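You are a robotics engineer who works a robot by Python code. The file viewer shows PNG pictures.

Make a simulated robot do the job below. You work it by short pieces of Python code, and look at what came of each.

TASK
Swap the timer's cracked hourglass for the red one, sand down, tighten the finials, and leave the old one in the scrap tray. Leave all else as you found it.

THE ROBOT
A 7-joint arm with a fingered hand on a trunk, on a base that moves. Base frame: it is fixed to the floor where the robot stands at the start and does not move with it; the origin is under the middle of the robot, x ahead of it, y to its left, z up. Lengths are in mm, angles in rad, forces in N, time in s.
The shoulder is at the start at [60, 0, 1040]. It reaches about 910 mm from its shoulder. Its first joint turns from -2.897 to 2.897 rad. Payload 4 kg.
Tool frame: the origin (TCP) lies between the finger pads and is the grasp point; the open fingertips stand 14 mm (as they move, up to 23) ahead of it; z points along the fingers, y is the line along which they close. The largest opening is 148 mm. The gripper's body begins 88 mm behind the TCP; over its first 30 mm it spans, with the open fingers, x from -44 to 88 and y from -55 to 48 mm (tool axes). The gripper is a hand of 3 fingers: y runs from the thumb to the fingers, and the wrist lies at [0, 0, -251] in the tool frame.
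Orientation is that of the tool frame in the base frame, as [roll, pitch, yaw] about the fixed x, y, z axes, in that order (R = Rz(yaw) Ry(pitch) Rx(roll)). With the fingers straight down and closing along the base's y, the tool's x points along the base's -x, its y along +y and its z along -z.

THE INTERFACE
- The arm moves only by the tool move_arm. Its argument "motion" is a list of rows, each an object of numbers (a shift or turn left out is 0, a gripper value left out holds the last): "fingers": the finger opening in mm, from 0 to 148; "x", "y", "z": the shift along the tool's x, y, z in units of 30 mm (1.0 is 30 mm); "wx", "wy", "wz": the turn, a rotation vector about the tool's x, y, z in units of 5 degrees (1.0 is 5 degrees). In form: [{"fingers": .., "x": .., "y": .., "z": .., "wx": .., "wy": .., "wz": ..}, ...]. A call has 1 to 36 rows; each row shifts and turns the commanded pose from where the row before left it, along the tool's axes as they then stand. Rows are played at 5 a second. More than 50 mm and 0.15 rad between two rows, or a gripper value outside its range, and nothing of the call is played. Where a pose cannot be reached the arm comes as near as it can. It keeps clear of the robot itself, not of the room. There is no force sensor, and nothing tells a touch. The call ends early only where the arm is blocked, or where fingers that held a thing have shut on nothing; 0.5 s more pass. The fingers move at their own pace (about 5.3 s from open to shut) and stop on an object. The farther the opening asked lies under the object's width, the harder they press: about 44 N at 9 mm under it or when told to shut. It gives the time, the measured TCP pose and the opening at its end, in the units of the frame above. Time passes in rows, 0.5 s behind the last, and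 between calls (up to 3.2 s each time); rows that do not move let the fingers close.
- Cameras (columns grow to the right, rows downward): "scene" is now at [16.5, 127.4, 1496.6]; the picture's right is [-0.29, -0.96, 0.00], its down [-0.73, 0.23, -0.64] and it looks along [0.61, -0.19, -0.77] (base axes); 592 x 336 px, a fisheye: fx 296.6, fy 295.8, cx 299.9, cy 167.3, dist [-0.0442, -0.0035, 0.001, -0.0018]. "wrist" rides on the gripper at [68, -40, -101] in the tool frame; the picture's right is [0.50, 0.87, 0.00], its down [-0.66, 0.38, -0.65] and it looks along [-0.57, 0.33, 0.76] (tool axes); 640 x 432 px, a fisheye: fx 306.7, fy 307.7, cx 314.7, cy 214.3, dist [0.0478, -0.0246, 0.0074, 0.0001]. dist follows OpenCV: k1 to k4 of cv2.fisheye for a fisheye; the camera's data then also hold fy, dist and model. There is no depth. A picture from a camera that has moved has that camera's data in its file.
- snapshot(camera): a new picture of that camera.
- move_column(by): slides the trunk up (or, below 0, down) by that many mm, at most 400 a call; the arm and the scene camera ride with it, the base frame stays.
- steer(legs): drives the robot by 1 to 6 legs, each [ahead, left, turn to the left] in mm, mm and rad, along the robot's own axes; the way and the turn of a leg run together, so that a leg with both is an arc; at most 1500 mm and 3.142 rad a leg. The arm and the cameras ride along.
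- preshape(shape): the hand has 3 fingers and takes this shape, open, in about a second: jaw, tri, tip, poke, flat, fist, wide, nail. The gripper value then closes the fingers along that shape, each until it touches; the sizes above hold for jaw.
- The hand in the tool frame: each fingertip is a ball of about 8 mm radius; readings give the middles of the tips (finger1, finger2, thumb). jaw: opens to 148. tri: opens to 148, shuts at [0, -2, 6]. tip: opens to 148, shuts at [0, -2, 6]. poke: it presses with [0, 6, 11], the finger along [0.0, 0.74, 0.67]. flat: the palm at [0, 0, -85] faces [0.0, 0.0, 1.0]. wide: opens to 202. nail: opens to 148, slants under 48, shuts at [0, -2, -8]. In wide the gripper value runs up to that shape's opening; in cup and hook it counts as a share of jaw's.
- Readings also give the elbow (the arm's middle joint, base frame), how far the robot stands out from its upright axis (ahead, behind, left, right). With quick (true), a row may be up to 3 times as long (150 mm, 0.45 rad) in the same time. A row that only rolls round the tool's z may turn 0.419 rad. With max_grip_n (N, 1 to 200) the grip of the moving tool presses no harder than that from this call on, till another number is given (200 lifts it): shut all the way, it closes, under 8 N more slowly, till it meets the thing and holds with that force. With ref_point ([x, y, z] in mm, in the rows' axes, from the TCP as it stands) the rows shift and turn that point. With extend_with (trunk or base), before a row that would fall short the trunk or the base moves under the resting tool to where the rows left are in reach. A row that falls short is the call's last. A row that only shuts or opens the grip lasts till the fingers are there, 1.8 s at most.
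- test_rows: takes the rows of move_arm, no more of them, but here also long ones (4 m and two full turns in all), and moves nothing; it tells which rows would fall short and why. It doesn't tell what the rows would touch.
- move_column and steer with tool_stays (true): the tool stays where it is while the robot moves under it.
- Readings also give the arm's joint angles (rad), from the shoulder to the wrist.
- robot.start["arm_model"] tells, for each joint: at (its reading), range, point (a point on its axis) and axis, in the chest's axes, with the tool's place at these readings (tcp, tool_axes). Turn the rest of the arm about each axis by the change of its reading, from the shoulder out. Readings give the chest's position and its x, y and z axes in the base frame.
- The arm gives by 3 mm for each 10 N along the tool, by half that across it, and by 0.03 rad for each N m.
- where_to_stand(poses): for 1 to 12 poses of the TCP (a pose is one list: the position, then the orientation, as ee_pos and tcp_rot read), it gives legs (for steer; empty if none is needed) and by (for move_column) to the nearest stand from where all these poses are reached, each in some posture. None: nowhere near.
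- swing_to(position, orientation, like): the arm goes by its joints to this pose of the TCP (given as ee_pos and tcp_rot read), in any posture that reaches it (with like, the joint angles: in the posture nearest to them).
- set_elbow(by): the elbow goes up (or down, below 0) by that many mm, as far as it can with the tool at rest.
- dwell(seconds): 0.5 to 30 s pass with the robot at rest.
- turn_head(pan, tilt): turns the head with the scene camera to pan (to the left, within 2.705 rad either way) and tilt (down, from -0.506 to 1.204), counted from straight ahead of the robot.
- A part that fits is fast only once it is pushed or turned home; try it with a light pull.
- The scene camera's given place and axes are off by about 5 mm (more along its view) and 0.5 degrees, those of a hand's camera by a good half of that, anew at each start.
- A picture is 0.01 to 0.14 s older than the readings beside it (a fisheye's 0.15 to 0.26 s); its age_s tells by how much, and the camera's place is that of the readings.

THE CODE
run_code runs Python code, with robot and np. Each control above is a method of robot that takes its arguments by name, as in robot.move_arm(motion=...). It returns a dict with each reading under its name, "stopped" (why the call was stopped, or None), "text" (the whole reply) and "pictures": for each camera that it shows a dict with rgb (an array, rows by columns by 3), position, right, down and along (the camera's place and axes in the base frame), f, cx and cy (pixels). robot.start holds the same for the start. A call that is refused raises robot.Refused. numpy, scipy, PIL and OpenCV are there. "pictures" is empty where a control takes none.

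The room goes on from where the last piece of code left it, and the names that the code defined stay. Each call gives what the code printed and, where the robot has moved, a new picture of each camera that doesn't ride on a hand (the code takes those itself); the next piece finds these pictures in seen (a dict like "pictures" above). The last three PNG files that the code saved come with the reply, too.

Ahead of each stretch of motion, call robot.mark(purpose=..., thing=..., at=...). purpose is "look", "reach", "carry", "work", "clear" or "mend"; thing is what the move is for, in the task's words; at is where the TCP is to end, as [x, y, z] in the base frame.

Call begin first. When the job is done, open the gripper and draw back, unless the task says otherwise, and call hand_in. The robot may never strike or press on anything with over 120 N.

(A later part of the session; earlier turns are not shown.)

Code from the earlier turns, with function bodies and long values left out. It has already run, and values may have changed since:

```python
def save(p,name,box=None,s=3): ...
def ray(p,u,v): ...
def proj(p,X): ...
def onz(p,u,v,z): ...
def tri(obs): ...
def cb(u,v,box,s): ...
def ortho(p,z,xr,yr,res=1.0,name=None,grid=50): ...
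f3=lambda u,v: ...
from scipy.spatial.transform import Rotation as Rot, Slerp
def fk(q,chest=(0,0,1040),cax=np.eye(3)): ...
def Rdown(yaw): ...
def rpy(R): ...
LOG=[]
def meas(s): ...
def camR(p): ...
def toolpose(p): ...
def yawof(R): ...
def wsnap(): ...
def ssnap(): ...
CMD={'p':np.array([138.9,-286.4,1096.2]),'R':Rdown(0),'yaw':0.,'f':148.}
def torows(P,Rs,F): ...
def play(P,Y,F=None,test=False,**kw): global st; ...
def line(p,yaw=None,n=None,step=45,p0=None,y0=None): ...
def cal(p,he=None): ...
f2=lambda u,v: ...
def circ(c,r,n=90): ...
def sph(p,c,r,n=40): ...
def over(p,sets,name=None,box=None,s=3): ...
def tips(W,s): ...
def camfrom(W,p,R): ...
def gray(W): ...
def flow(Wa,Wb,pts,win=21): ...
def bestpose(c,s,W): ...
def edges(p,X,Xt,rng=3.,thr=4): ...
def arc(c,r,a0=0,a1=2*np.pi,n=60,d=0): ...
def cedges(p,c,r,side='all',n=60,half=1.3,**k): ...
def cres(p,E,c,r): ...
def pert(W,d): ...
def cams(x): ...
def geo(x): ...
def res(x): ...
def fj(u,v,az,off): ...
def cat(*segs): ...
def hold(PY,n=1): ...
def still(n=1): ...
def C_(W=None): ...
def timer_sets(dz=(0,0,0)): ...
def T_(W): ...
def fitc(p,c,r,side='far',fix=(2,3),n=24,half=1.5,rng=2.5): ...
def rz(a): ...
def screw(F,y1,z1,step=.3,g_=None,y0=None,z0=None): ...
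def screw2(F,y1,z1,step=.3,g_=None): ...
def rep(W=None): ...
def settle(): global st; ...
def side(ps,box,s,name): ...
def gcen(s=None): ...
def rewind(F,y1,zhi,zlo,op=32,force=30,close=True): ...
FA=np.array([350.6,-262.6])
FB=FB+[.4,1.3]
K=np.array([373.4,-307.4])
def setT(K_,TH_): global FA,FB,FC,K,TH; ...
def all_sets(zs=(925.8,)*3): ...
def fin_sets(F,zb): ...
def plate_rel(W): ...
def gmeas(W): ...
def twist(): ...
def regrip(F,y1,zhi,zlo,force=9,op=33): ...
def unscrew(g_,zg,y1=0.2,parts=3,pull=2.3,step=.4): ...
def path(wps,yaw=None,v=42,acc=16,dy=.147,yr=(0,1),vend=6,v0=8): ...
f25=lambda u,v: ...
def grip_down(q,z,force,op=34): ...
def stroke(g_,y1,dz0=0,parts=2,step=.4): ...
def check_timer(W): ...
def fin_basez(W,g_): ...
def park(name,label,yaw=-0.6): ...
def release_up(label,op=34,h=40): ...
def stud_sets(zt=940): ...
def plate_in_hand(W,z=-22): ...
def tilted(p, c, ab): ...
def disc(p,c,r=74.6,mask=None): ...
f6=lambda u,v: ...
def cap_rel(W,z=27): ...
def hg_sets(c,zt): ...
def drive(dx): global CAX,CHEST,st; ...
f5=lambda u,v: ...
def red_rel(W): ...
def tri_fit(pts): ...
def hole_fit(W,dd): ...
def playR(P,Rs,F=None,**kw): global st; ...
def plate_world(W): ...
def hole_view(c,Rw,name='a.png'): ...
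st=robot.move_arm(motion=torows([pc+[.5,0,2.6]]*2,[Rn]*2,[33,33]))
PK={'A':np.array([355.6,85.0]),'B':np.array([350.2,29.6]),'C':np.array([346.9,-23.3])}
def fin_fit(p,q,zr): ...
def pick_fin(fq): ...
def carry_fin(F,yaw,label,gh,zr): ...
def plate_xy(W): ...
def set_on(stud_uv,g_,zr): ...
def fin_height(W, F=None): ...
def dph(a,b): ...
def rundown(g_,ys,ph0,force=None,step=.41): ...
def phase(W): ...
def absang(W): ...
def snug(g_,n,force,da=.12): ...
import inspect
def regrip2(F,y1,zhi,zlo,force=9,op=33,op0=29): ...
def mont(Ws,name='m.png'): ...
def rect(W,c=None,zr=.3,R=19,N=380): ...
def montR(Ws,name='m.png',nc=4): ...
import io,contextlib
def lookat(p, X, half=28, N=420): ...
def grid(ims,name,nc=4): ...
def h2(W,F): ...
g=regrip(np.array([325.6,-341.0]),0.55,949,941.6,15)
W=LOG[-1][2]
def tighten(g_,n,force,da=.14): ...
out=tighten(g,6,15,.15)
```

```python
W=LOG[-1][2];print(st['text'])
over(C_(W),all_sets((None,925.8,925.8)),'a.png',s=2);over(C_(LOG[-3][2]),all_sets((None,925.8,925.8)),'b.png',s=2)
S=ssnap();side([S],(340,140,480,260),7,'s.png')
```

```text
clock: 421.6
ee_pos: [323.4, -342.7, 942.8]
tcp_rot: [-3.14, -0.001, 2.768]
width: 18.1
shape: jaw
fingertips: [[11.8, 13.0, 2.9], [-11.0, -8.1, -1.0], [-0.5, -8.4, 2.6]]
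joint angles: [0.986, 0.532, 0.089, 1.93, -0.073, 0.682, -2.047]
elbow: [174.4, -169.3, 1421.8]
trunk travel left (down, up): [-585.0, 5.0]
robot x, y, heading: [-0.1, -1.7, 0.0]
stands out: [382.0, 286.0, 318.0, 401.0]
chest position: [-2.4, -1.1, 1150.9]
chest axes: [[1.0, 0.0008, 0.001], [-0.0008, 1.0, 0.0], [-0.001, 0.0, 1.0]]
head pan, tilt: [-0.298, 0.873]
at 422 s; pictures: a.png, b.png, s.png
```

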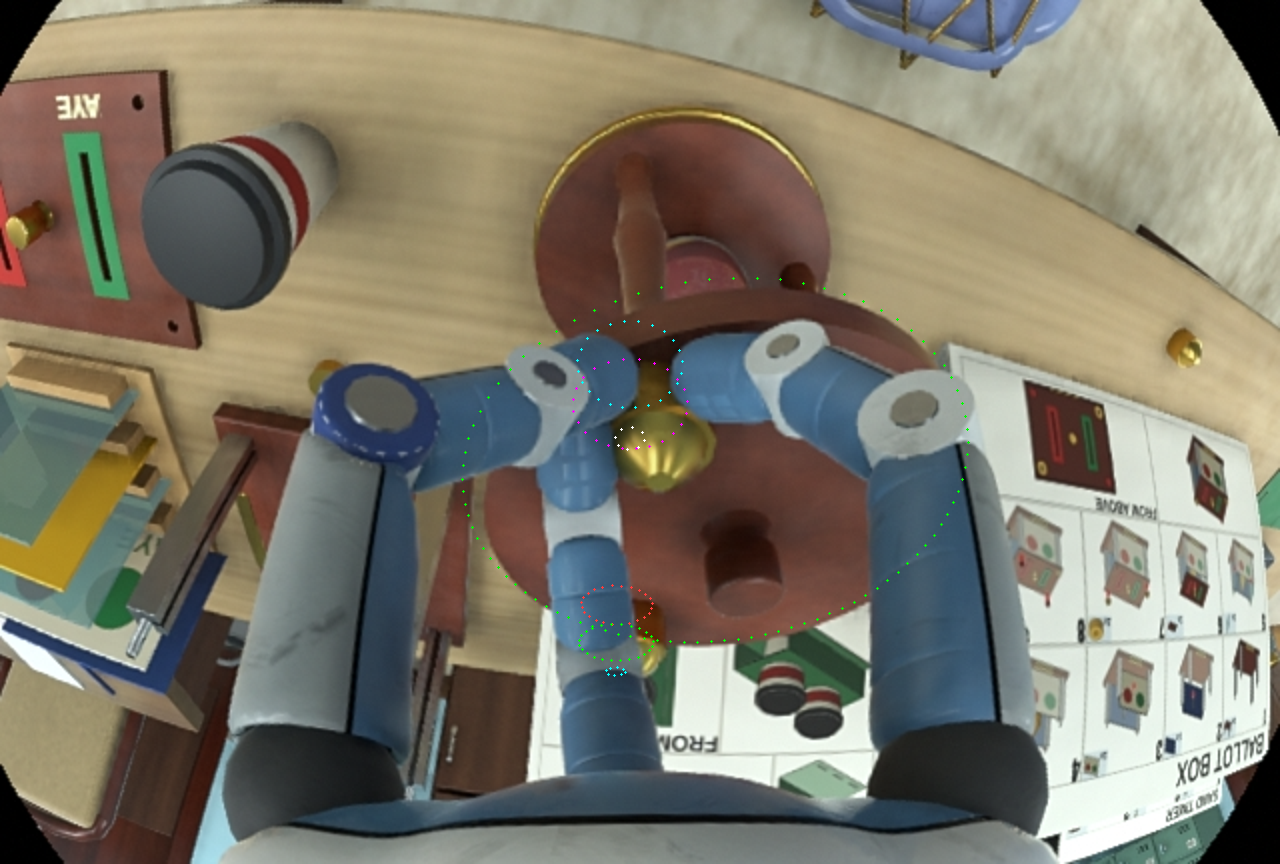

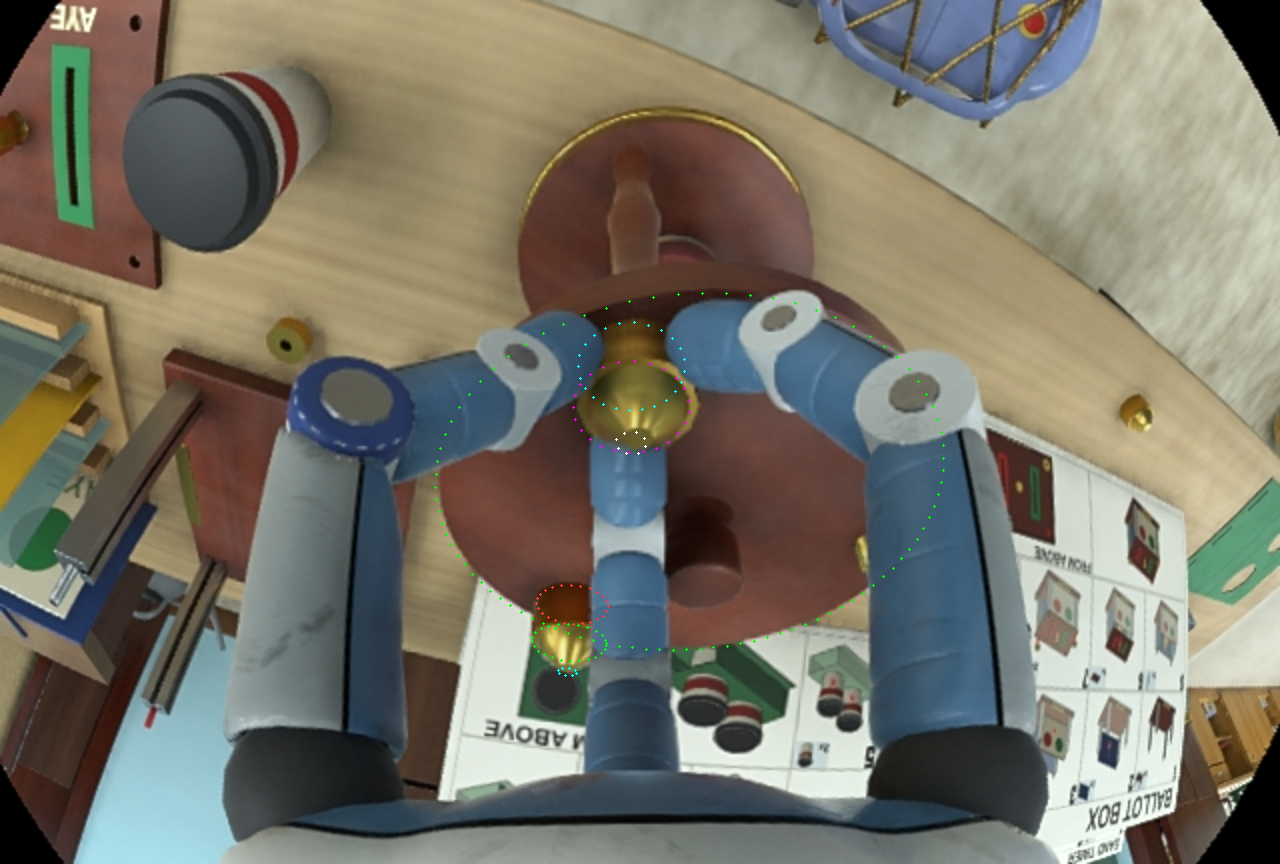

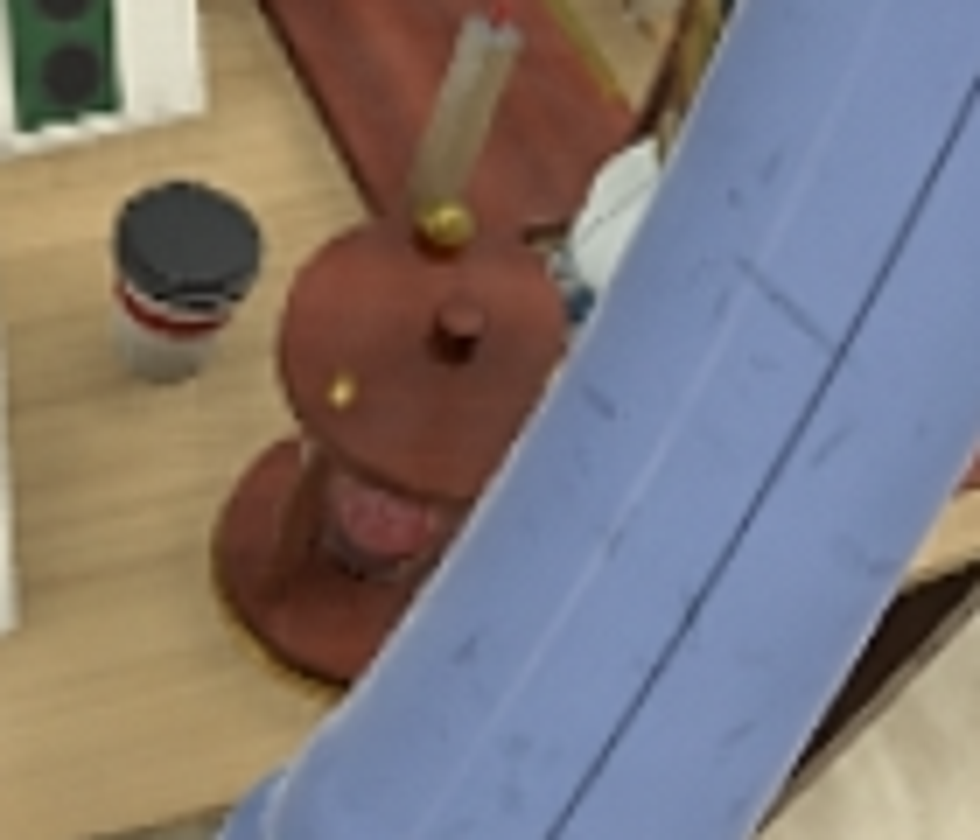

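```python
robot.mark(purpose='mend',thing='second finial',at=list(CMD['p']))
p=CMD['p'].copy();y=CMD['yaw']
play([p,p,p+[0,0,1]],[y]*3,[27,34,38]);W=settle();rep();print(absang(W),twist(),plate_xy(W))
over(C_(W),all_sets((None,925.8,925.8)),'a.png',s=2);montR([W])
```

```text
t 423.5 stop None cmd [ 324.8 -341.8  942.6] -0.38 err [ 2.1 -0.  -1.4] [-0.001 -0.001 -0.001] w 41.2 q [0.979, 0.536, 0.087, 1.929, -0.072, 0.679, -2.037]
  best [ 326.5 -342.1  941.5] d [ 1.7 -0.3 -1.1] rot [ 0.4  0.7 -1.8] fk z 941.4 chest [-1.0, -0.1, 1150.4] tips [[27.8, 14.2, 6.5], [-23.6, 15.0, 6.4], [-0.8, -26.7, 6.3]] elbow [176.2, -170.2, 1422.4]
(np.float64(20.423915187063916), (12.3, 0.17, 88, array([-2.63, -0.01]))) [-5.  3. -5.] [ 372.127 -307.592  924.349]
at 424 s; pictures: scene, a.png, m.png
```

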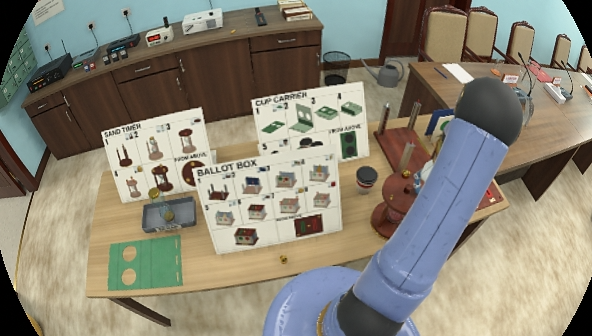

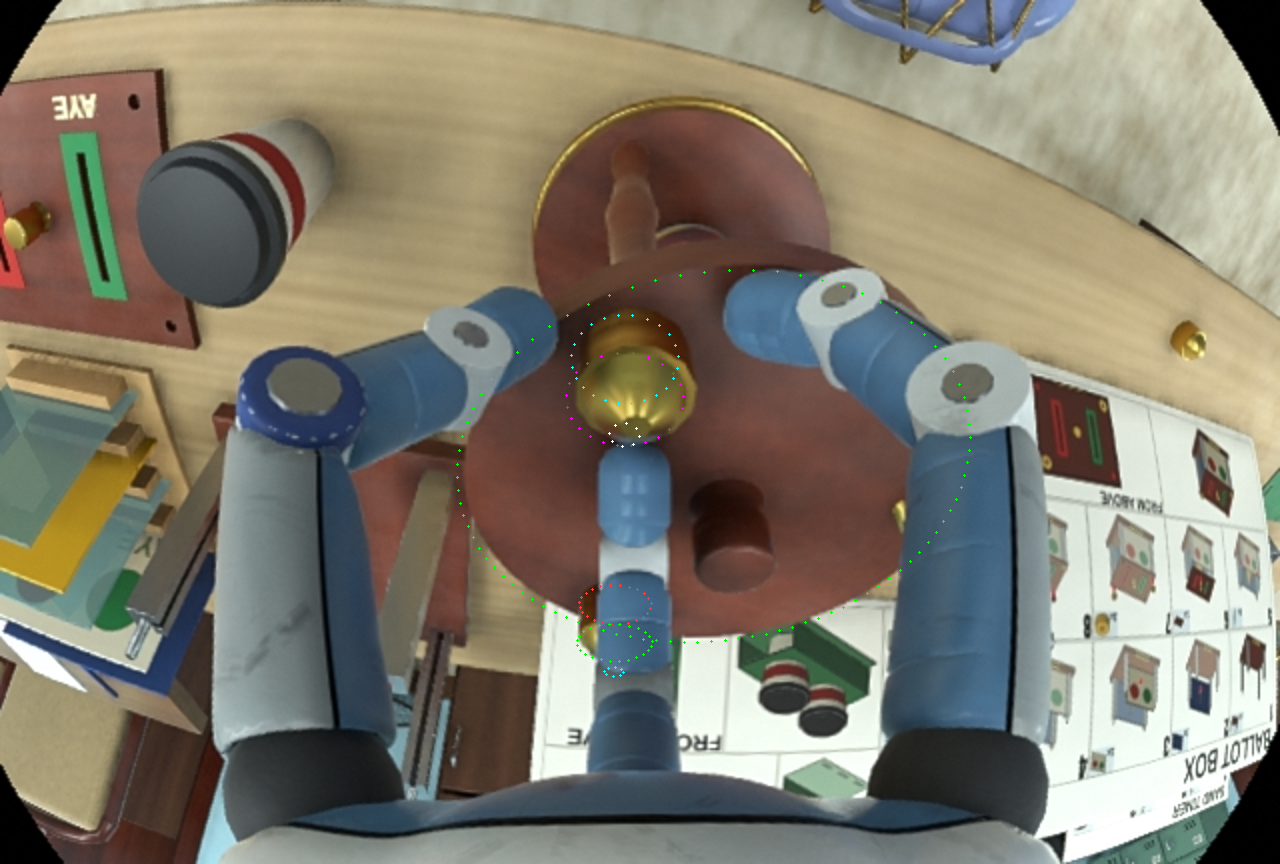

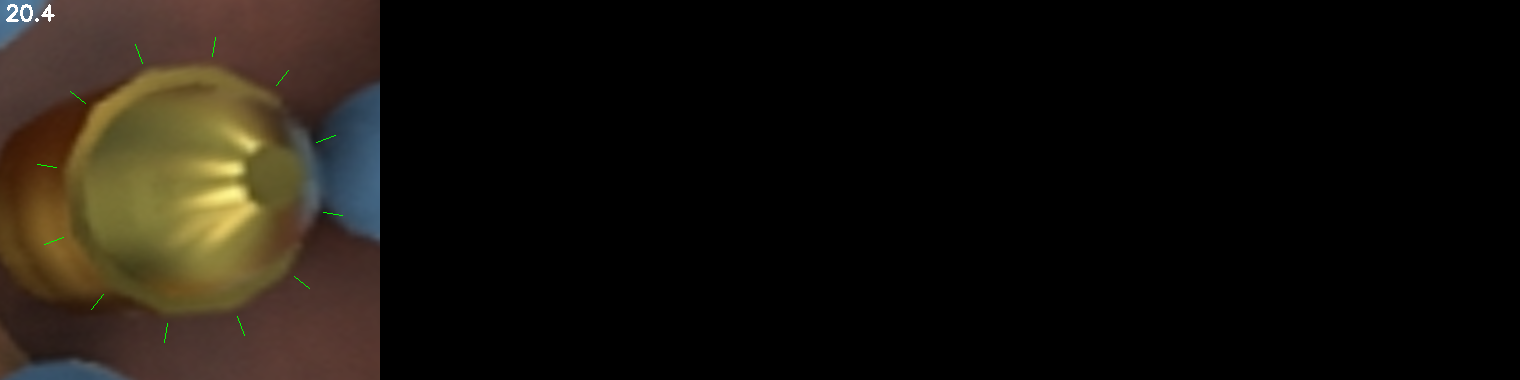

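```python
p=CMD['p'].copy()
robot.mark(purpose='reach',thing='first finial',at=[*PK['A'],755.6])
PY=path([[p[0],p[1],958],[p[0],p[1]+4,977],[335,-245,986],[345,-130,952],[349,0,872],[*PK['A'],792]],-0.6,v0=8,vend=8)
print(np.round(PY[0]).tolist())
play(*PY,[38]*3+[34]*(len(PY[0])-3));W=settle();rep();fq=fin_fit(C_(W),PK['A'],756);print(fq,twist())
over(C_(W),fin_sets(fq,741),'w.png',(200,60,440,260),4);
```

```text
[[325.0, -342.0, 951.0], [325.0, -339.0, 974.0], [328.0, -302.0, 984.0], [333.0, -261.0, 986.0], [338.0, -219.0, 983.0], [342.0, -179.0, 972.0], [344.0, -140.0, 956.0], [346.0, -102.0, 939.0], [347.0, -66.0, 918.0], [348.0, -31.0, 895.0], [349.0, 3.0, 870.0], [351.0, 35.0, 843.0], [353.0, 63.0, 815.0], [355.0, 80.0, 798.0], [356.0, 85.0, 792.0]]
t 427.5 stop None cmd [355.6  85.  792. ] -0.6 err [ 3.1 -0.8 -1.7] [ 0.004 -0.004 -0.002] w 33.8 q [-0.267, 0.785, 0.005, 2.327, -0.059, 0.024, -0.639]
  best [359.3  83.8 789.7] d [ 3.7 -1.2 -2.3] rot [ 4.1 -5.2 -2.8] fk z 789.6 chest [-0.8, 0.0, 1150.3] tips [[22.8, 12.6, 6.5], [-21.0, 11.9, 5.9], [0.3, -24.8, 6.4]] elbow [311.6, 72.8, 1362.7]
  rim (array([355.983,  83.476, 756.   ,  12.3  ]), 36, 0.16) base (array([355.512,  83.453, 741.   ,  12.3  ]), 20, 0.18)
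[355.818  83.468] [-0.  2. -2.]
at 428 s; pictures: scene, w.png
```

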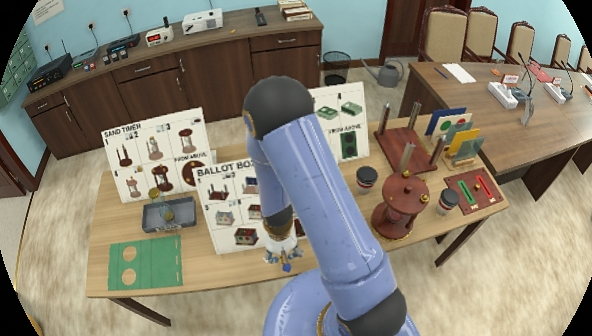

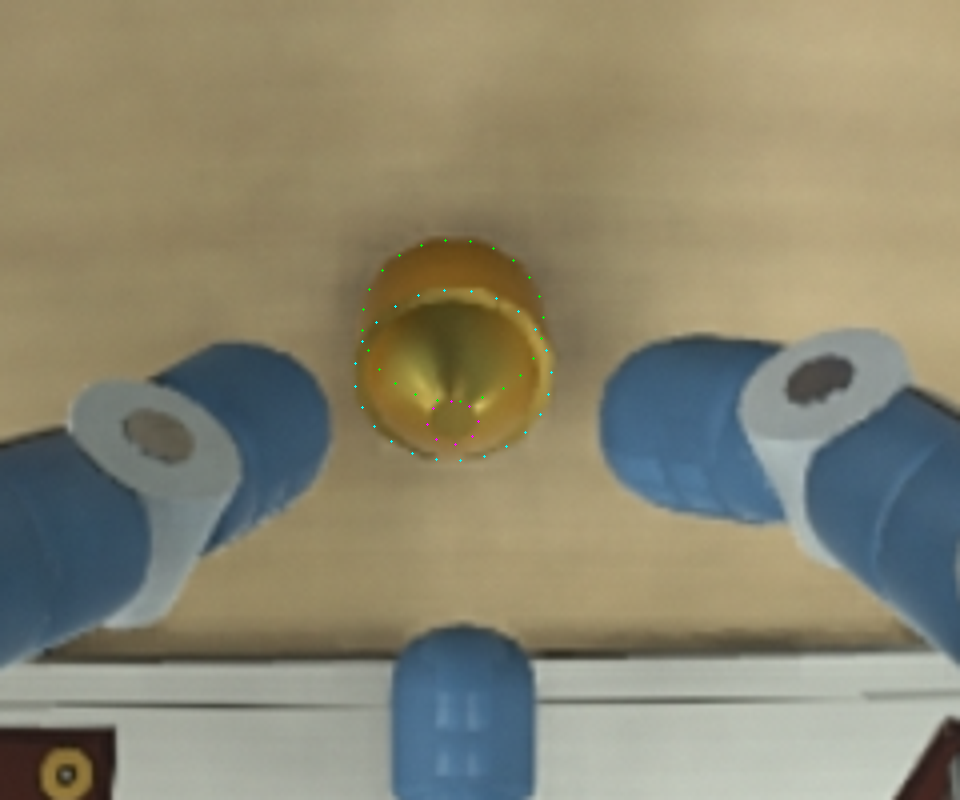

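```python
CMD['p']=CMD['p']+[1.3,0,-1.5];LOG[-1]=(dict(CMD),)+LOG[-1][1:]
gh,zr,Wp=pick_fin(fq);save(Wp,'w.png',(255,130,375,250),6)
for y0,y1 in ((.75,-5.9),(.85,-5.95)):
    P=[[350,40,900],[348,-170,984],[*FA,981],[*FA,946]]+[[*FA,944]]*17;Y=[-.3,.3,y0,y0]+list(np.linspace(y0,y1,18)[1:])
    play(P,Y,test=True)
```

```text
t 430.2 stop None cmd [353.4  84.7 755.6] -0.6 err [ 0.2  0.5 -0.7] [ 0.004 -0.002 -0.001] w 19.0 q [-0.278, 0.897, -0.002, 2.295, -0.059, -0.054, -0.634]
  best [354.5  84.3 755.7] d [ 1.1 -0.3  0.1] rot [ 3.  -2.5 -0.8] fk z 755.9 chest [-0.7, 0.0, 1150.3] tips [[15.3, 8.8, 5.4], [-15.5, 9.2, 6.2], [-0.4, -18.4, 6.0]] elbow [334.5, 79.8, 1330.4]
  g [-0.32 -0.57] img [-1.08 -1.01] tips [ 0.22 -0.37] w 20.2
  rim (array([-1.129, -1.082,  0.317, 12.3  ]), 35, 0.4) base (array([ -0.851,  -1.027, -14.683,  12.3  ]), 17, 0.22)
  in hand [-1.032 -1.063] 0.31666060644647587 [ 1. -2. -1.]
every row is in reach
fingertips at the last pose, as now bent (base frame): [[350.0, -250.0, 938.0], [378.0, -239.0, 938.0], [374.0, -269.0, 938.0]]
every row is in reach
fingertips at the last pose, as now bent (base frame): [[350.0, -249.0, 938.0], [379.0, -239.0, 938.0], [373.0, -270.0, 938.0]]
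at 431 s; pictures: scene, w.png
```

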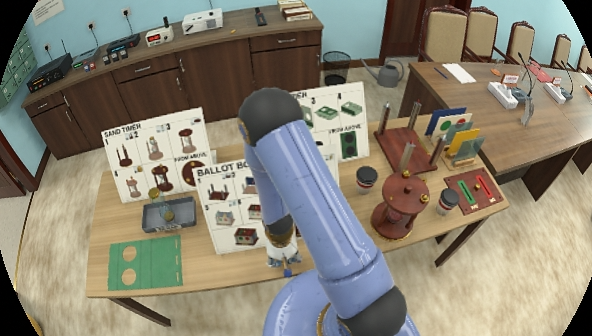

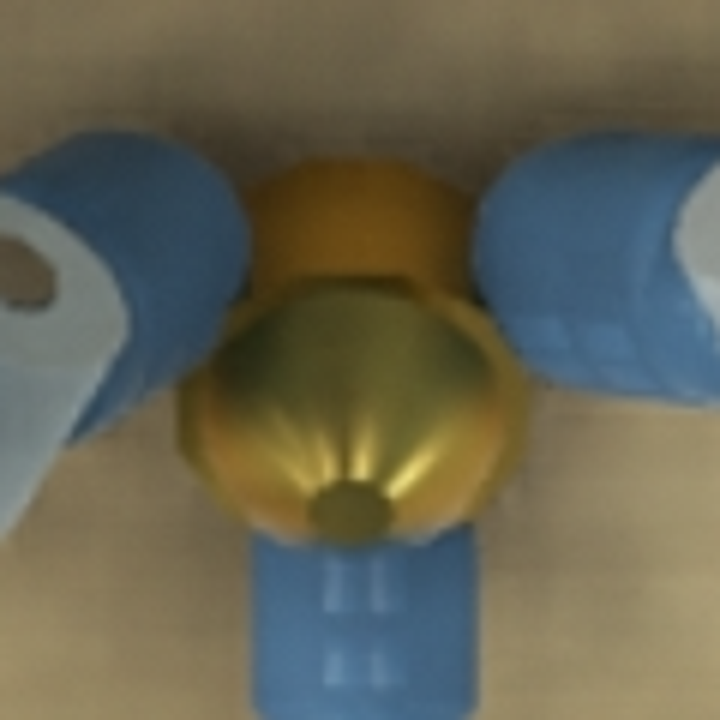

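```python
g2,W=carry_fin(FA,0.8,'first finial',gh,zr)
save(W,'w.png',(255,110,375,250),7);over(C_(W),stud_sets(937),'a.png',s=2);print(proj(C_(W),np.array([[*FA,937]])))
```

```text
t 434.0 stop None cmd [ 367.3 -250.3  981. ] 0.8 err [ 1.7 -1.1 -0.8] [ 0.005  0.002 -0.002] w 20.0 q [1.051, 0.407, 0.429, 2.039, -0.239, 0.747, -2.843]
  best [ 369.2 -252.1  981.3] d [ 1.9 -1.8  0.3] rot [ 3.7 -0.5 -5.5] fk z 981.8 chest [-0.9, 0.3, 1149.4] tips [[15.3, 8.8, 5.4], [-16.1, 7.6, 5.9], [-0.4, -18.4, 6.0]] elbow [153.5, -134.1, 1446.5]
  rim (array([-0.619, -1.065,  0.317, 12.3  ]), 32, 0.24) base (array([ -0.576,  -0.971, -14.683,  12.3  ]), 18, 0.23)
  in hand [-0.604 -1.032] [ 1.  3. -1.]
  plate (array([ 373.088, -308.032,  926.093,   74.6  ]), 73, 0.17)
[[317.856 149.656]]
at 435 s; pictures: scene, w.png, a.png
```

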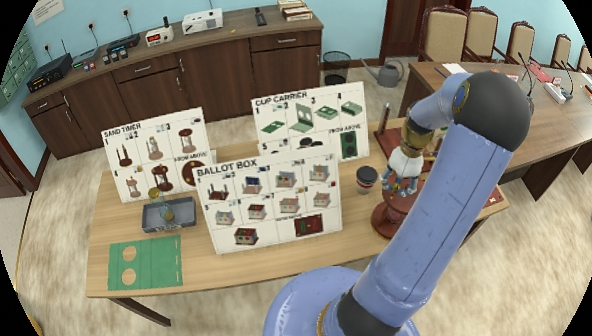

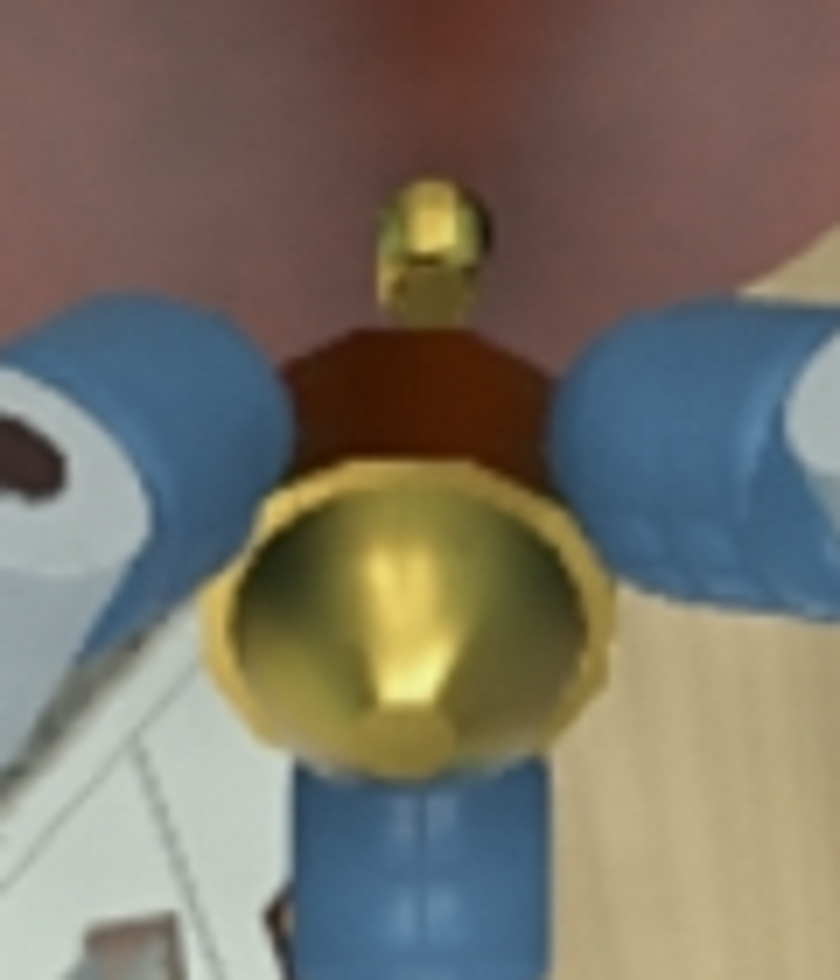

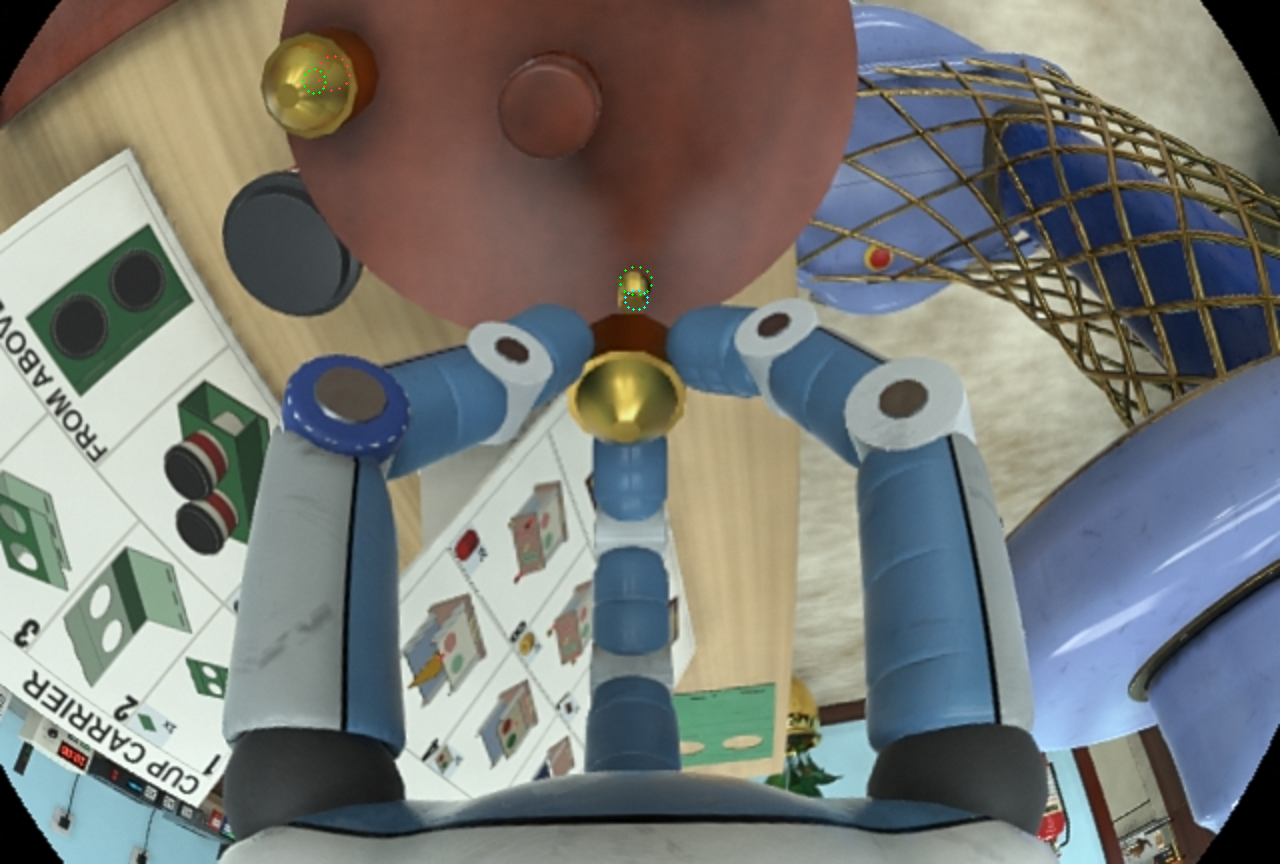

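```python
g=np.array([-0.5,-0.85]);iA=len(LOG)-1
W=set_on(cb(428,294,(255,110),7),g,zr)
side([LOG[-3][2],LOG[-1][2]],(255,130,375,250),6,'w.png');print(absang(LOG[-1][2]))
```

```text
stud [ 368.685 -251.09 ] offset [-0.799  1.943]
t 435.7 stop None cmd [ 366.5 -248.4  954.3] 0.8 err [ 0.4 -1.  -0.6] [ 0.004  0.001 -0.003] w 20.0 q [1.026, 0.454, 0.405, 2.068, -0.276, 0.674, -2.806]
  best [ 367.1 -249.1  954.3] d [ 0.6 -0.7 -0. ] rot [ 4.7  0.4 -4.9] fk z 954.9 chest [-0.9, 0.3, 1149.4] tips [[15.3, 8.8, 5.4], [-15.1, 8.6, 5.6], [-0.4, -18.4, 6.0]] elbow [164.1, -146.3, 1439.8]
  offset [ 0.77  -0.031] base over plate 14.571253076294852
t 437.7 stop None cmd [ 367.1 -248.4  945.8] 0.8 err [ 1.  -2.2  0.8] [ 0.002 -0.001 -0.007] w 19.6 q [1.018, 0.475, 0.394, 2.068, -0.29, 0.653, -2.793]
  best [ 367.7 -251.   947.4] d [ 0.6 -2.6  1.6] rot [ 1.5 -0.3 -7.8] fk z 947.9 chest [-1.2, 0.2, 1149.4] tips [[16.6, 9.8, 6.5], [-15.1, 8.6, 5.6], [-0.4, -18.4, 6.0]] elbow [168.9, -149.0, 1433.0]
  rim (array([-0.916, -0.855,  0.317, 12.3  ]), 32, 0.26) base (array([ -0.846,  -1.371, -14.683,  12.3  ]), 11, 0.31)
  base over plate 6.757092526974475 [ 372.543 -308.316  925.984] [-0.891 -1.036] [ 3.  2. -5.]
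(np.float64(29.291159292254513), (13.9, 0.13, 79, array([-1.07, -0.89])))
at 438 s; pictures: scene, w.png
```

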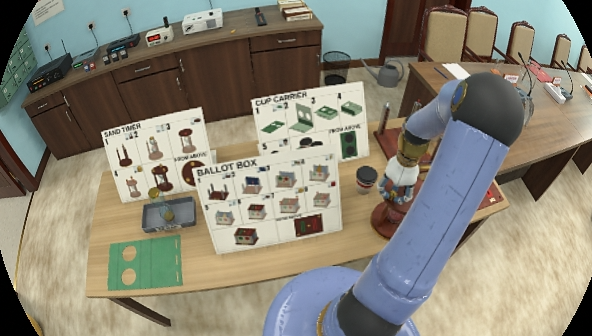

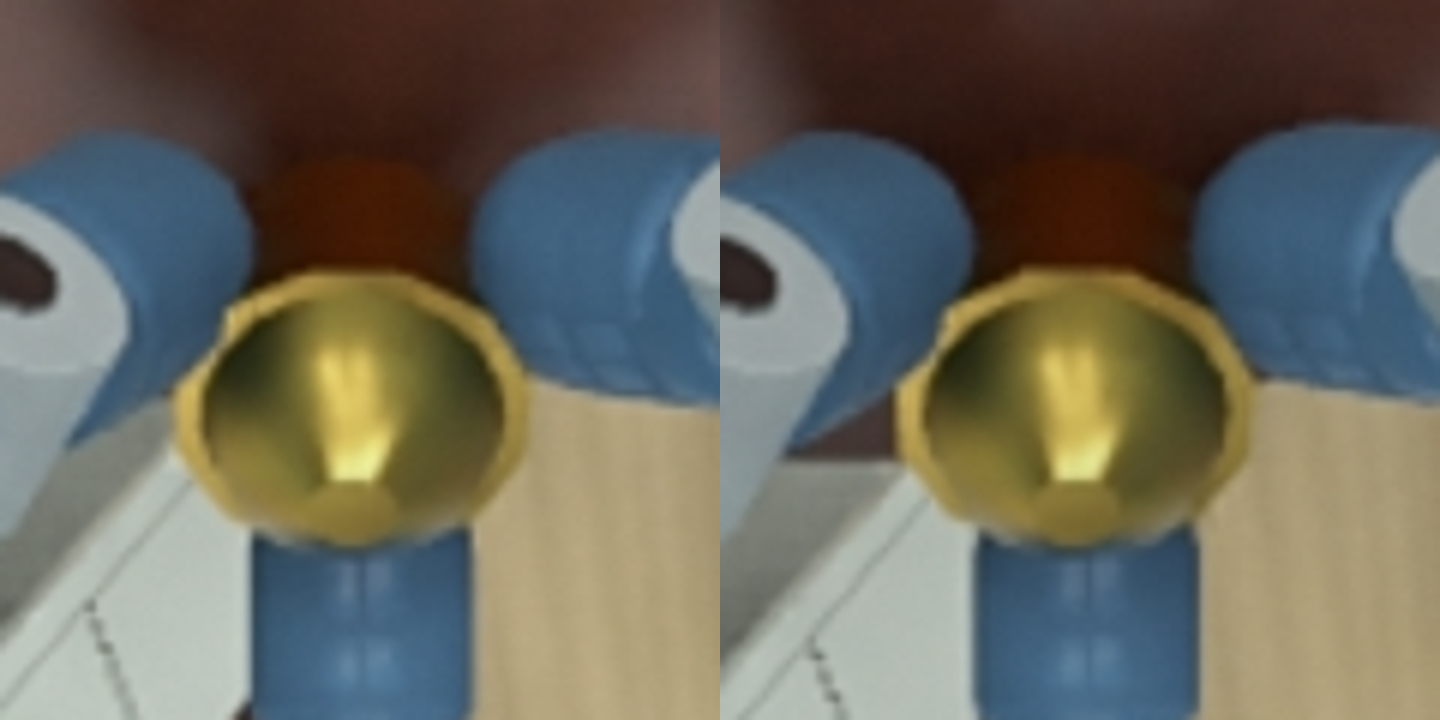

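```python
robot.mark(purpose='work',thing='first finial',at=[*FA,941])
Fc=np.array([367.2,-250.5]);g=np.array([-.45,-.6])
F0=CMD['p'][:2]+rz(CMD['yaw'])@g
P,Y=screw(Fc,-3.2,CMD['p'][2]+.3-.95,.4,g)
P=[p+np.r_[(F0-Fc)*max(0,1-(i+1)/4),0] for i,p in enumerate(P)]
play(P,Y);rep();print(twist(),phase(LOG[-1][2]));iA1=len(LOG)-1
if abs(twist()).max()<12:
    stroke(g,-5.85,parts=1);W=settle();rep();print(absang(W),twist(),h2(W,FA),h2(LOG[iA1-1][2],FA));gmeas(W)
side([LOG[-3][2],LOG[-1][2]],(255,130,375,250),6,'w.png')
```

```text
t 440.7 stop None cmd [ 366.7 -251.1  945.2] -3.2 err [ 2.6 -0.   0.5] [ 0.004 -0.005 -0.002] w 20.1 q [0.227, 0.508, -0.55, 2.068, 0.426, 0.675, 0.572]
  best [ 368.2 -251.4  946.1] d [ 1.5 -0.3  0.9] rot [ 3.2 -3.6 -2.2] fk z 946.3 chest [-0.8, 0.7, 1149.4] tips [[15.6, 8.1, 6.1], [-14.5, 8.5, 5.9], [-0.4, -18.4, 6.0]] elbow [241.6, -60.3, 1426.1]
[ 0. -2. -3.] (-13.2, 0.17, 76, array([-1.24, -1.21]))
t 442.6 stop None cmd [ 367.4 -249.8  944.5] -5.85 err [ 0.5 -0.2  0.6] [-0.001 -0.006 -0.004] w 20.5 q [-0.195, 0.799, -1.134, 2.073, 0.956, 0.927, 2.796]
  best [ 367.7 -250.5  945.2] d [ 0.4 -0.8  0.7] rot [ 1.3 -6.1 -4.6] fk z 945.4 chest [-1.5, -0.6, 1149.0] tips [[14.2, 9.3, 6.1], [-16.5, 10.0, 6.2], [-0.4, -18.4, 6.0]] elbow [314.4, 20.1, 1372.7]
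  twist [ 1. -4.  3.] turned -2.65
  best [ 368.1 -250.2  945.2] d [ 0.7 -0.4  0.7] rot [ 1.1 -5.2 -3.4] fk z 945.4 chest [-1.3, -0.5, 1149.0] tips [[14.2, 9.3, 6.1], [-16.5, 10.0, 6.2], [-0.4, -18.4, 6.0]] elbow [314.4, 20.1, 1372.7]
(np.float64(7.724758448133272), (13.1, 0.13, 73, array([-0.39, -0.42]))) [ 1. -4.  3.] (np.float64(4.62), np.float64(-1.02), np.float64(6.27)) (np.float64(5.22), np.float64(-1.37), np.float64(6.25))
  g [ 0.14 -0.08] img [-0.64 -0.53] tips [ 1.37 -0.19] w 20.5
at 443 s; pictures: scene, w.png
```

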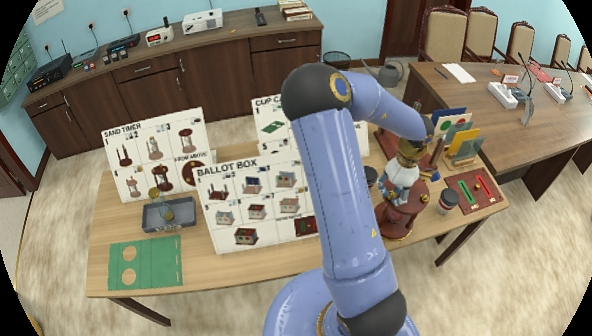

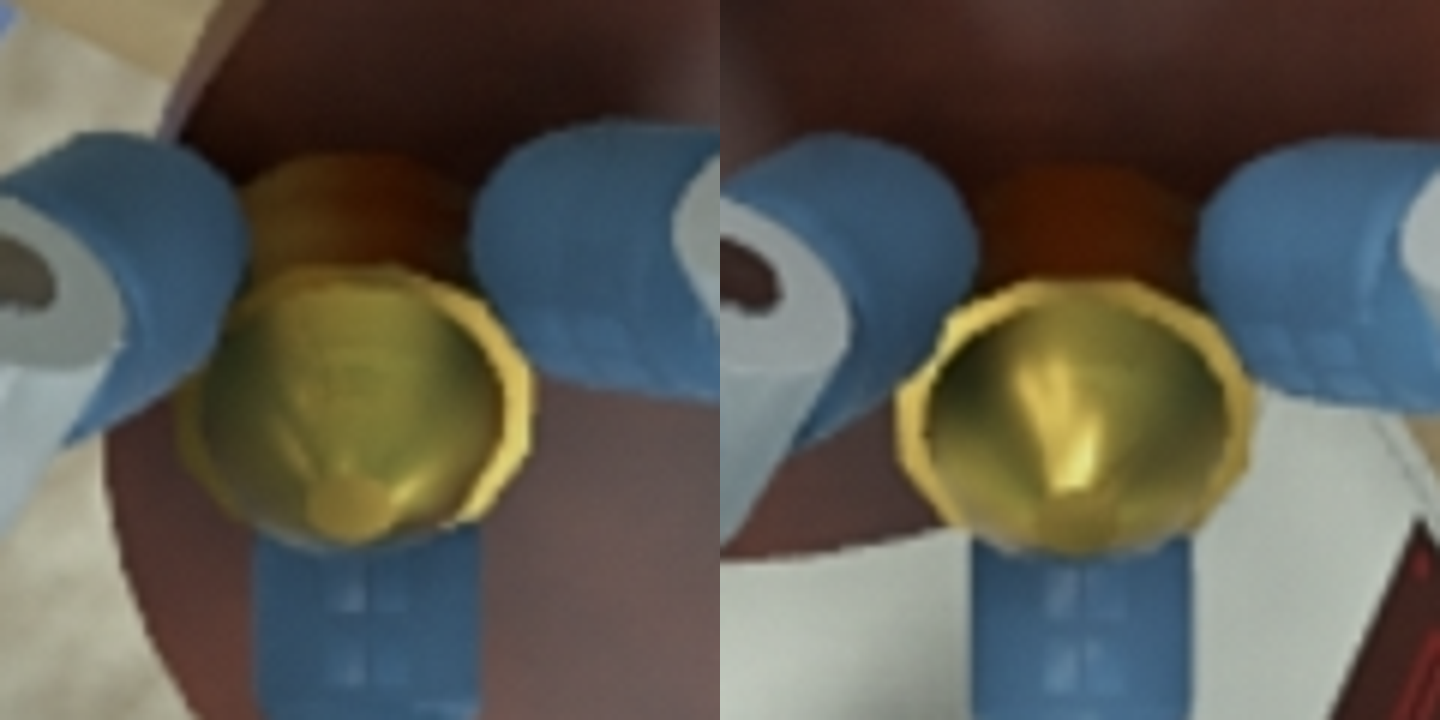

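```python
for z in (945.1,943.7):
    g=regrip(Fc,0.8,949,z,9);W=LOG[-1][2];print(absang(W),twist(),h2(W,FA))
    if np.linalg.norm(g)>2.2 or abs(twist()).max()>12 or not 17<st['width']<25: print('STOP');break
    if not stroke(g,-5.85,parts=1): break
    print(absang(LOG[-1][2]))
side([LOG[-3][2],LOG[-1][2]],(255,130,375,250),6,'w.png')
```

```text
t 449.8 stop None cmd [ 367.2 -250.5  945.1] 0.8 err [ 0.6 -0.4 -1.4] [ 0.     0.004 -0.001] w 20.5 q [1.007, 0.48, 0.384, 2.066, -0.291, 0.649, -2.798]
  best [ 368.3 -251.2  944.8] d [ 1.1 -0.7 -0.3] rot [ 0.4  2.3 -1.3] fk z 945.3 chest [-0.1, -0.3, 1150.5] tips [[14.2, 9.3, 6.1], [-16.5, 10.0, 6.2], [-0.4, -18.4, 6.0]] elbow [170.0, -147.0, 1434.4]
  g [-0.04  0.57] img [-0.36  0.38] tips [ 1.37 -0.19] w 20.1
(np.float64(9.859764991974451), (-5.9, 0.14, 91, array([0.04, 0.57]))) [ 1. -4.  3.] (np.float64(3.85), np.float64(-1.24), np.float64(5.83))
t 454.0 stop None cmd [ 367.  -250.6  943.5] -5.85 err [ 0.4 -0.9 -1.2] [ 0.002 -0.005 -0.003] w 19.9 q [-0.194, 0.813, -1.138, 2.07, 0.972, 0.934, 2.782]
  best [ 368.  -251.5  943.1] d [ 1.  -0.9 -0.4] rot [ 2.6 -5.5 -2.4] fk z 943.2 chest [-0.1, -0.2, 1151.0] tips [[14.2, 9.3, 6.1], [-16.5, 10.0, 6.2], [1.1, -16.8, 4.5]] elbow [315.5, 16.2, 1371.0]
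  twist [-1. -1.  8.] turned -6.65
(np.float64(17.883482043916388), (-6.8, 0.12, 93, array([-0.3 ,  0.86])))
t 460.7 stop None cmd [ 367.2 -250.5  943.7] 0.8 err [ 0.4 -0.5 -0.4] [ 0.003 -0.004 -0.   ] w 22.4 q [1.014, 0.482, 0.386, 2.072, -0.29, 0.639, -2.803]
  best [ 367.1 -251.3  943.2] d [-0.1 -0.8 -0.5] rot [ 3.  -2.5 -1. ] fk z 943.2 chest [-0.3, -0.4, 1151.0] tips [[15.2, 8.9, 5.8], [-16.0, 9.7, 5.5], [-0.2, -18.4, 4.7]] elbow [168.1, -150.1, 1432.0]
  g [ 0.21 -0.21] img [ 0.4 -0.1] tips [ 0.64 -0.16] w 21.8
(np.float64(18.58190097278038), (2.8, 0.12, 74, array([0.73, 0.01]))) [-0. -3.  1.] (np.float64(2.66), np.float64(-1.29), np.float64(4.0))
t 465.2 stop None cmd [ 367.2 -250.4  942.1] -5.85 err [ 0.5 -0.5  0.2] [ 0.004 -0.003 -0.008] w 21.4 q [-0.211, 0.841, -1.168, 2.072, 1.0, 0.96, 2.77]
  best [ 367.2 -250.9  942.7] d [-0.  -0.6  0.6] rot [  4.3  -2.9 -10.2] fk z 942.7 chest [-0.5, -0.1, 1150.9] tips [[15.2, 8.9, 5.8], [-15.0, 8.7, 6.0], [-0.2, -18.4, 4.7]] elbow [321.6, 20.5, 1364.6]
  twist [ 2. -2. -1.] turned -6.65
(np.float64(2.336919765525387), (8.1, 0.15, 81, array([-0.37, -0.44])))
at 465 s; pictures: scene, w.png
```

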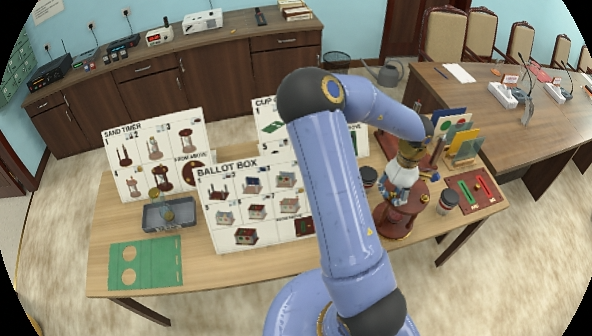

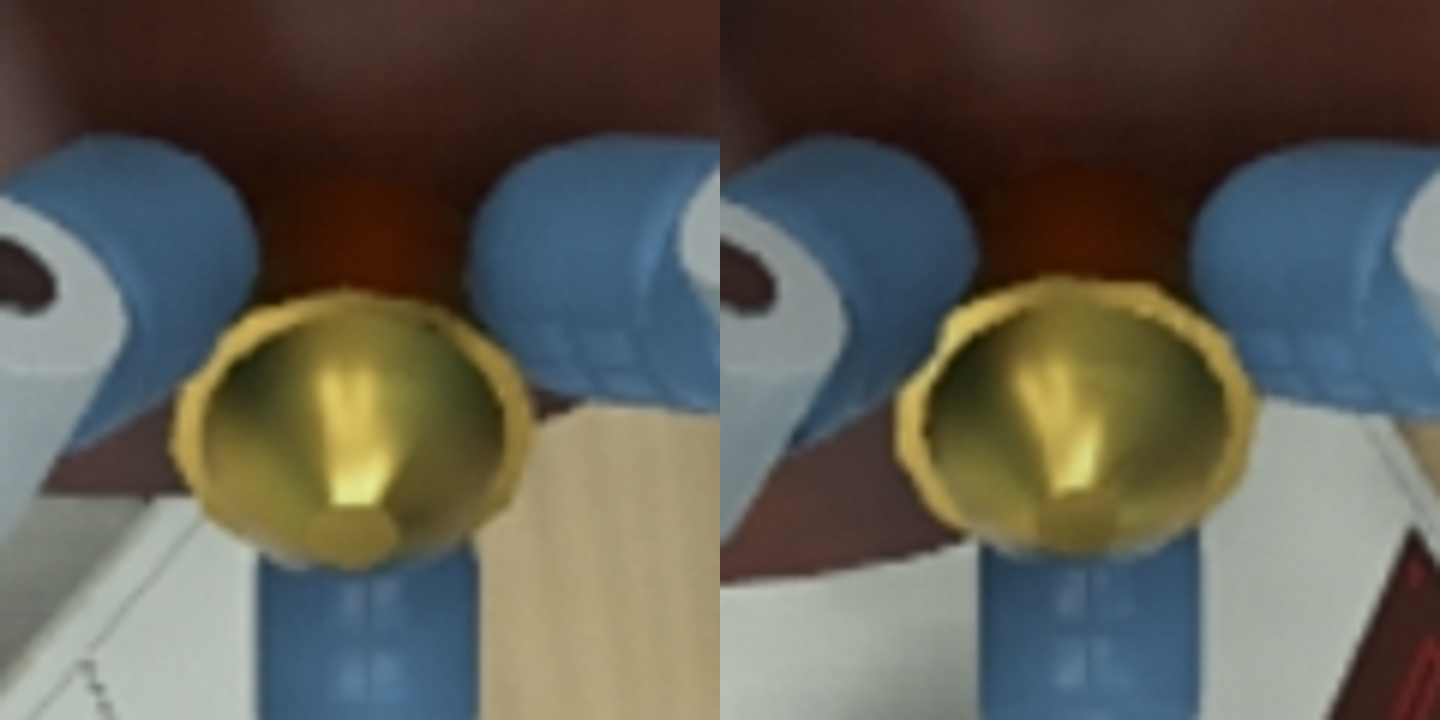

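```python
g=regrip(Fc+[-.3,.1],0.88,949,942.7,13.5);W=LOG[-1][2];a,ph=absang(W);print(a,ph,twist(),h2(W,FA))
if np.linalg.norm(g)<2 and abs(twist()).max()<10:
    hit=rundown(g*.7,[-1.95,-3.2,-4.45],ph[0]+1.5);W=settle();rep();print(hit,absang(W),twist(),h2(W,FA))
```

```text
t 471.6 stop None cmd [ 366.9 -250.4  942.7] 0.88 err [ 0.1 -1.7 -1.5] [ 0.001  0.003 -0.001] w 21.9 q [1.028, 0.489, 0.403, 2.066, -0.311, 0.646, -2.864]
  best [ 367.2 -252.6  942.3] d [ 0.3 -2.2 -0.4] rot [ 1.3  1.8 -2.6] fk z 942.8 chest [-0.3, -0.6, 1150.4] tips [[12.5, 7.0, 5.7], [-16.9, 10.3, 4.4], [0.0, -17.8, 5.7]] elbow [167.4, -150.9, 1428.8]
  g [1.42 0.08] img [1.54 0.15] tips [ 3.24 -0.62] w 21.8
3.8692610712386184 (13.6, 0.18, 75, array([1.92, 0.23])) [-4. -9. 11.] (np.float64(1.32), np.float64(-1.32), np.float64(3.02))
at 472 s; pictures: scene
```

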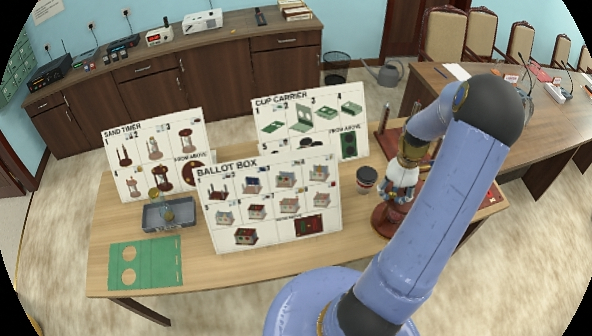

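```python
def twist():
    T=np.array(st['fingertips'])[:,:2];return ((np.degrees(np.arctan2(T[:,1],T[:,0]))-[30,150,-90]+180)%360-180).round()
g=np.array([1.15,0.1]);Fc=np.array([367.25,-250.45]);F0=CMD['p'][:2]+rz(CMD['yaw'])@g
P,Y=screw(Fc,-1.95,942.1,.41,g)
P=[p+np.r_[(F0-Fc)*max(0,1-(i+1)/4),0] for i,p in enumerate(P)]
W=play(P,Y);rep();print(twist(),absang(W));gm=gmeas(W);iA2=len(LOG)-1
```

```text
t 473.9 stop None cmd [ 367.6 -249.3  942.1] -1.95 err [ 2.8 -0.2  0. ] [ 0.004 -0.006 -0.001] w 20.9 q [0.464, 0.466, -0.26, 2.072, 0.213, 0.627, -0.487]
  best [ 369.1 -249.4  942.8] d [ 1.6 -0.1  0.7] rot [ 5.7 -6.1 -3.7] fk z 943.1 chest [0.1, -0.2, 1150.5] tips [[12.5, 7.0, 5.7], [-17.1, 11.5, 5.1], [-0.2, -17.2, 5.1]] elbow [220.7, -90.4, 1434.4]
[-1. -4. -1.] (np.float64(28.46063951564851), (-9.6, 0.16, 55, array([2.25, 0.65])))
  g [1.57 0.65] img [1.64 0.69] tips [3.7  0.07] w 20.9
at 474 s; pictures: scene
```

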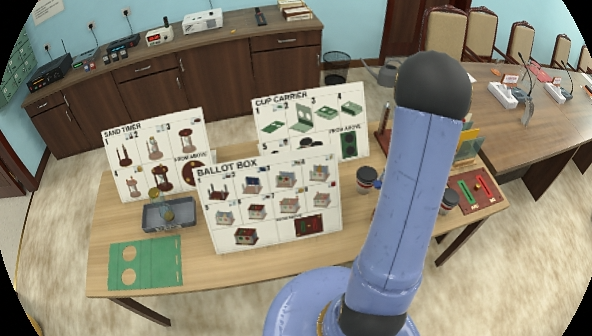

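```python
src=inspect.getsource(phase).replace("[.8,-.2])","[.8,-.2],[2,.5],[2.8,1],[1.5,1.5],[2,-.8])");exec(src)
ph=phase(LOG[-1][2]);print(ph)
hit=rundown(g,[-3.2,-4.5],ph[0]);W=settle();rep();print(hit,absang(W),twist(),h2(W,FA));gmeas(W)
side([LOG[iA2][2],LOG[-1][2]],(255,130,375,250),6,'w.png')
```

```text
(-9.3, 0.18, 61, array([2.28, 0.63]))
t 475.2 stop None cmd [ 368.4 -250.4  941.9] -3.2 err [ 1.3 -0.2 -1.3] [ 0.003 -0.004 -0.002] w 21.0 q [0.218, 0.522, -0.557, 2.068, 0.447, 0.668, 0.559]
  phase (-11.6, 0.18, 61, array([2.28, 0.12])) slip -2.3 twist [-1. -1. -1.] plate [ 372.  -306.7] (61, 0.38) dz -0.4
t 476.6 stop None cmd [ 367.6 -251.6  941.6] -4.5 err [ 1.6 -3.  -1.8] [ 0.006 -0.001  0.005] w 20.8 q [-0.019, 0.646, -0.878, 2.061, 0.73, 0.777, 1.611]
  phase (-14.3, 0.18, 59, array([2.73, 0.82])) slip -5.0 twist [9. 0. 1.] plate [ 373.4 -308.1] (69, 0.23) dz -0.3
  best [ 368.5 -254.2  941.3] d [ 1.  -2.6 -0.3] rot [ 4.3 -1.3  6.6] fk z 941.8 chest [-0.3, -0.6, 1150.9] tips [[11.3, 9.3, 4.7], [-18.4, 10.5, 5.7], [0.2, -15.7, 4.5]] elbow [281.3, -23.1, 1405.8]
True (np.float64(29.546081260499108), (-13.0, 0.12, 59, array([2.64, 1.06]))) [9. 0. 1.] (np.float64(-0.16), np.float64(0.15), np.float64(1.07))
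  g [2.01 0.64] img [1.96 0.61] tips [3.91 1.09] w 21.3
at 477 s; pictures: scene, w.png
```

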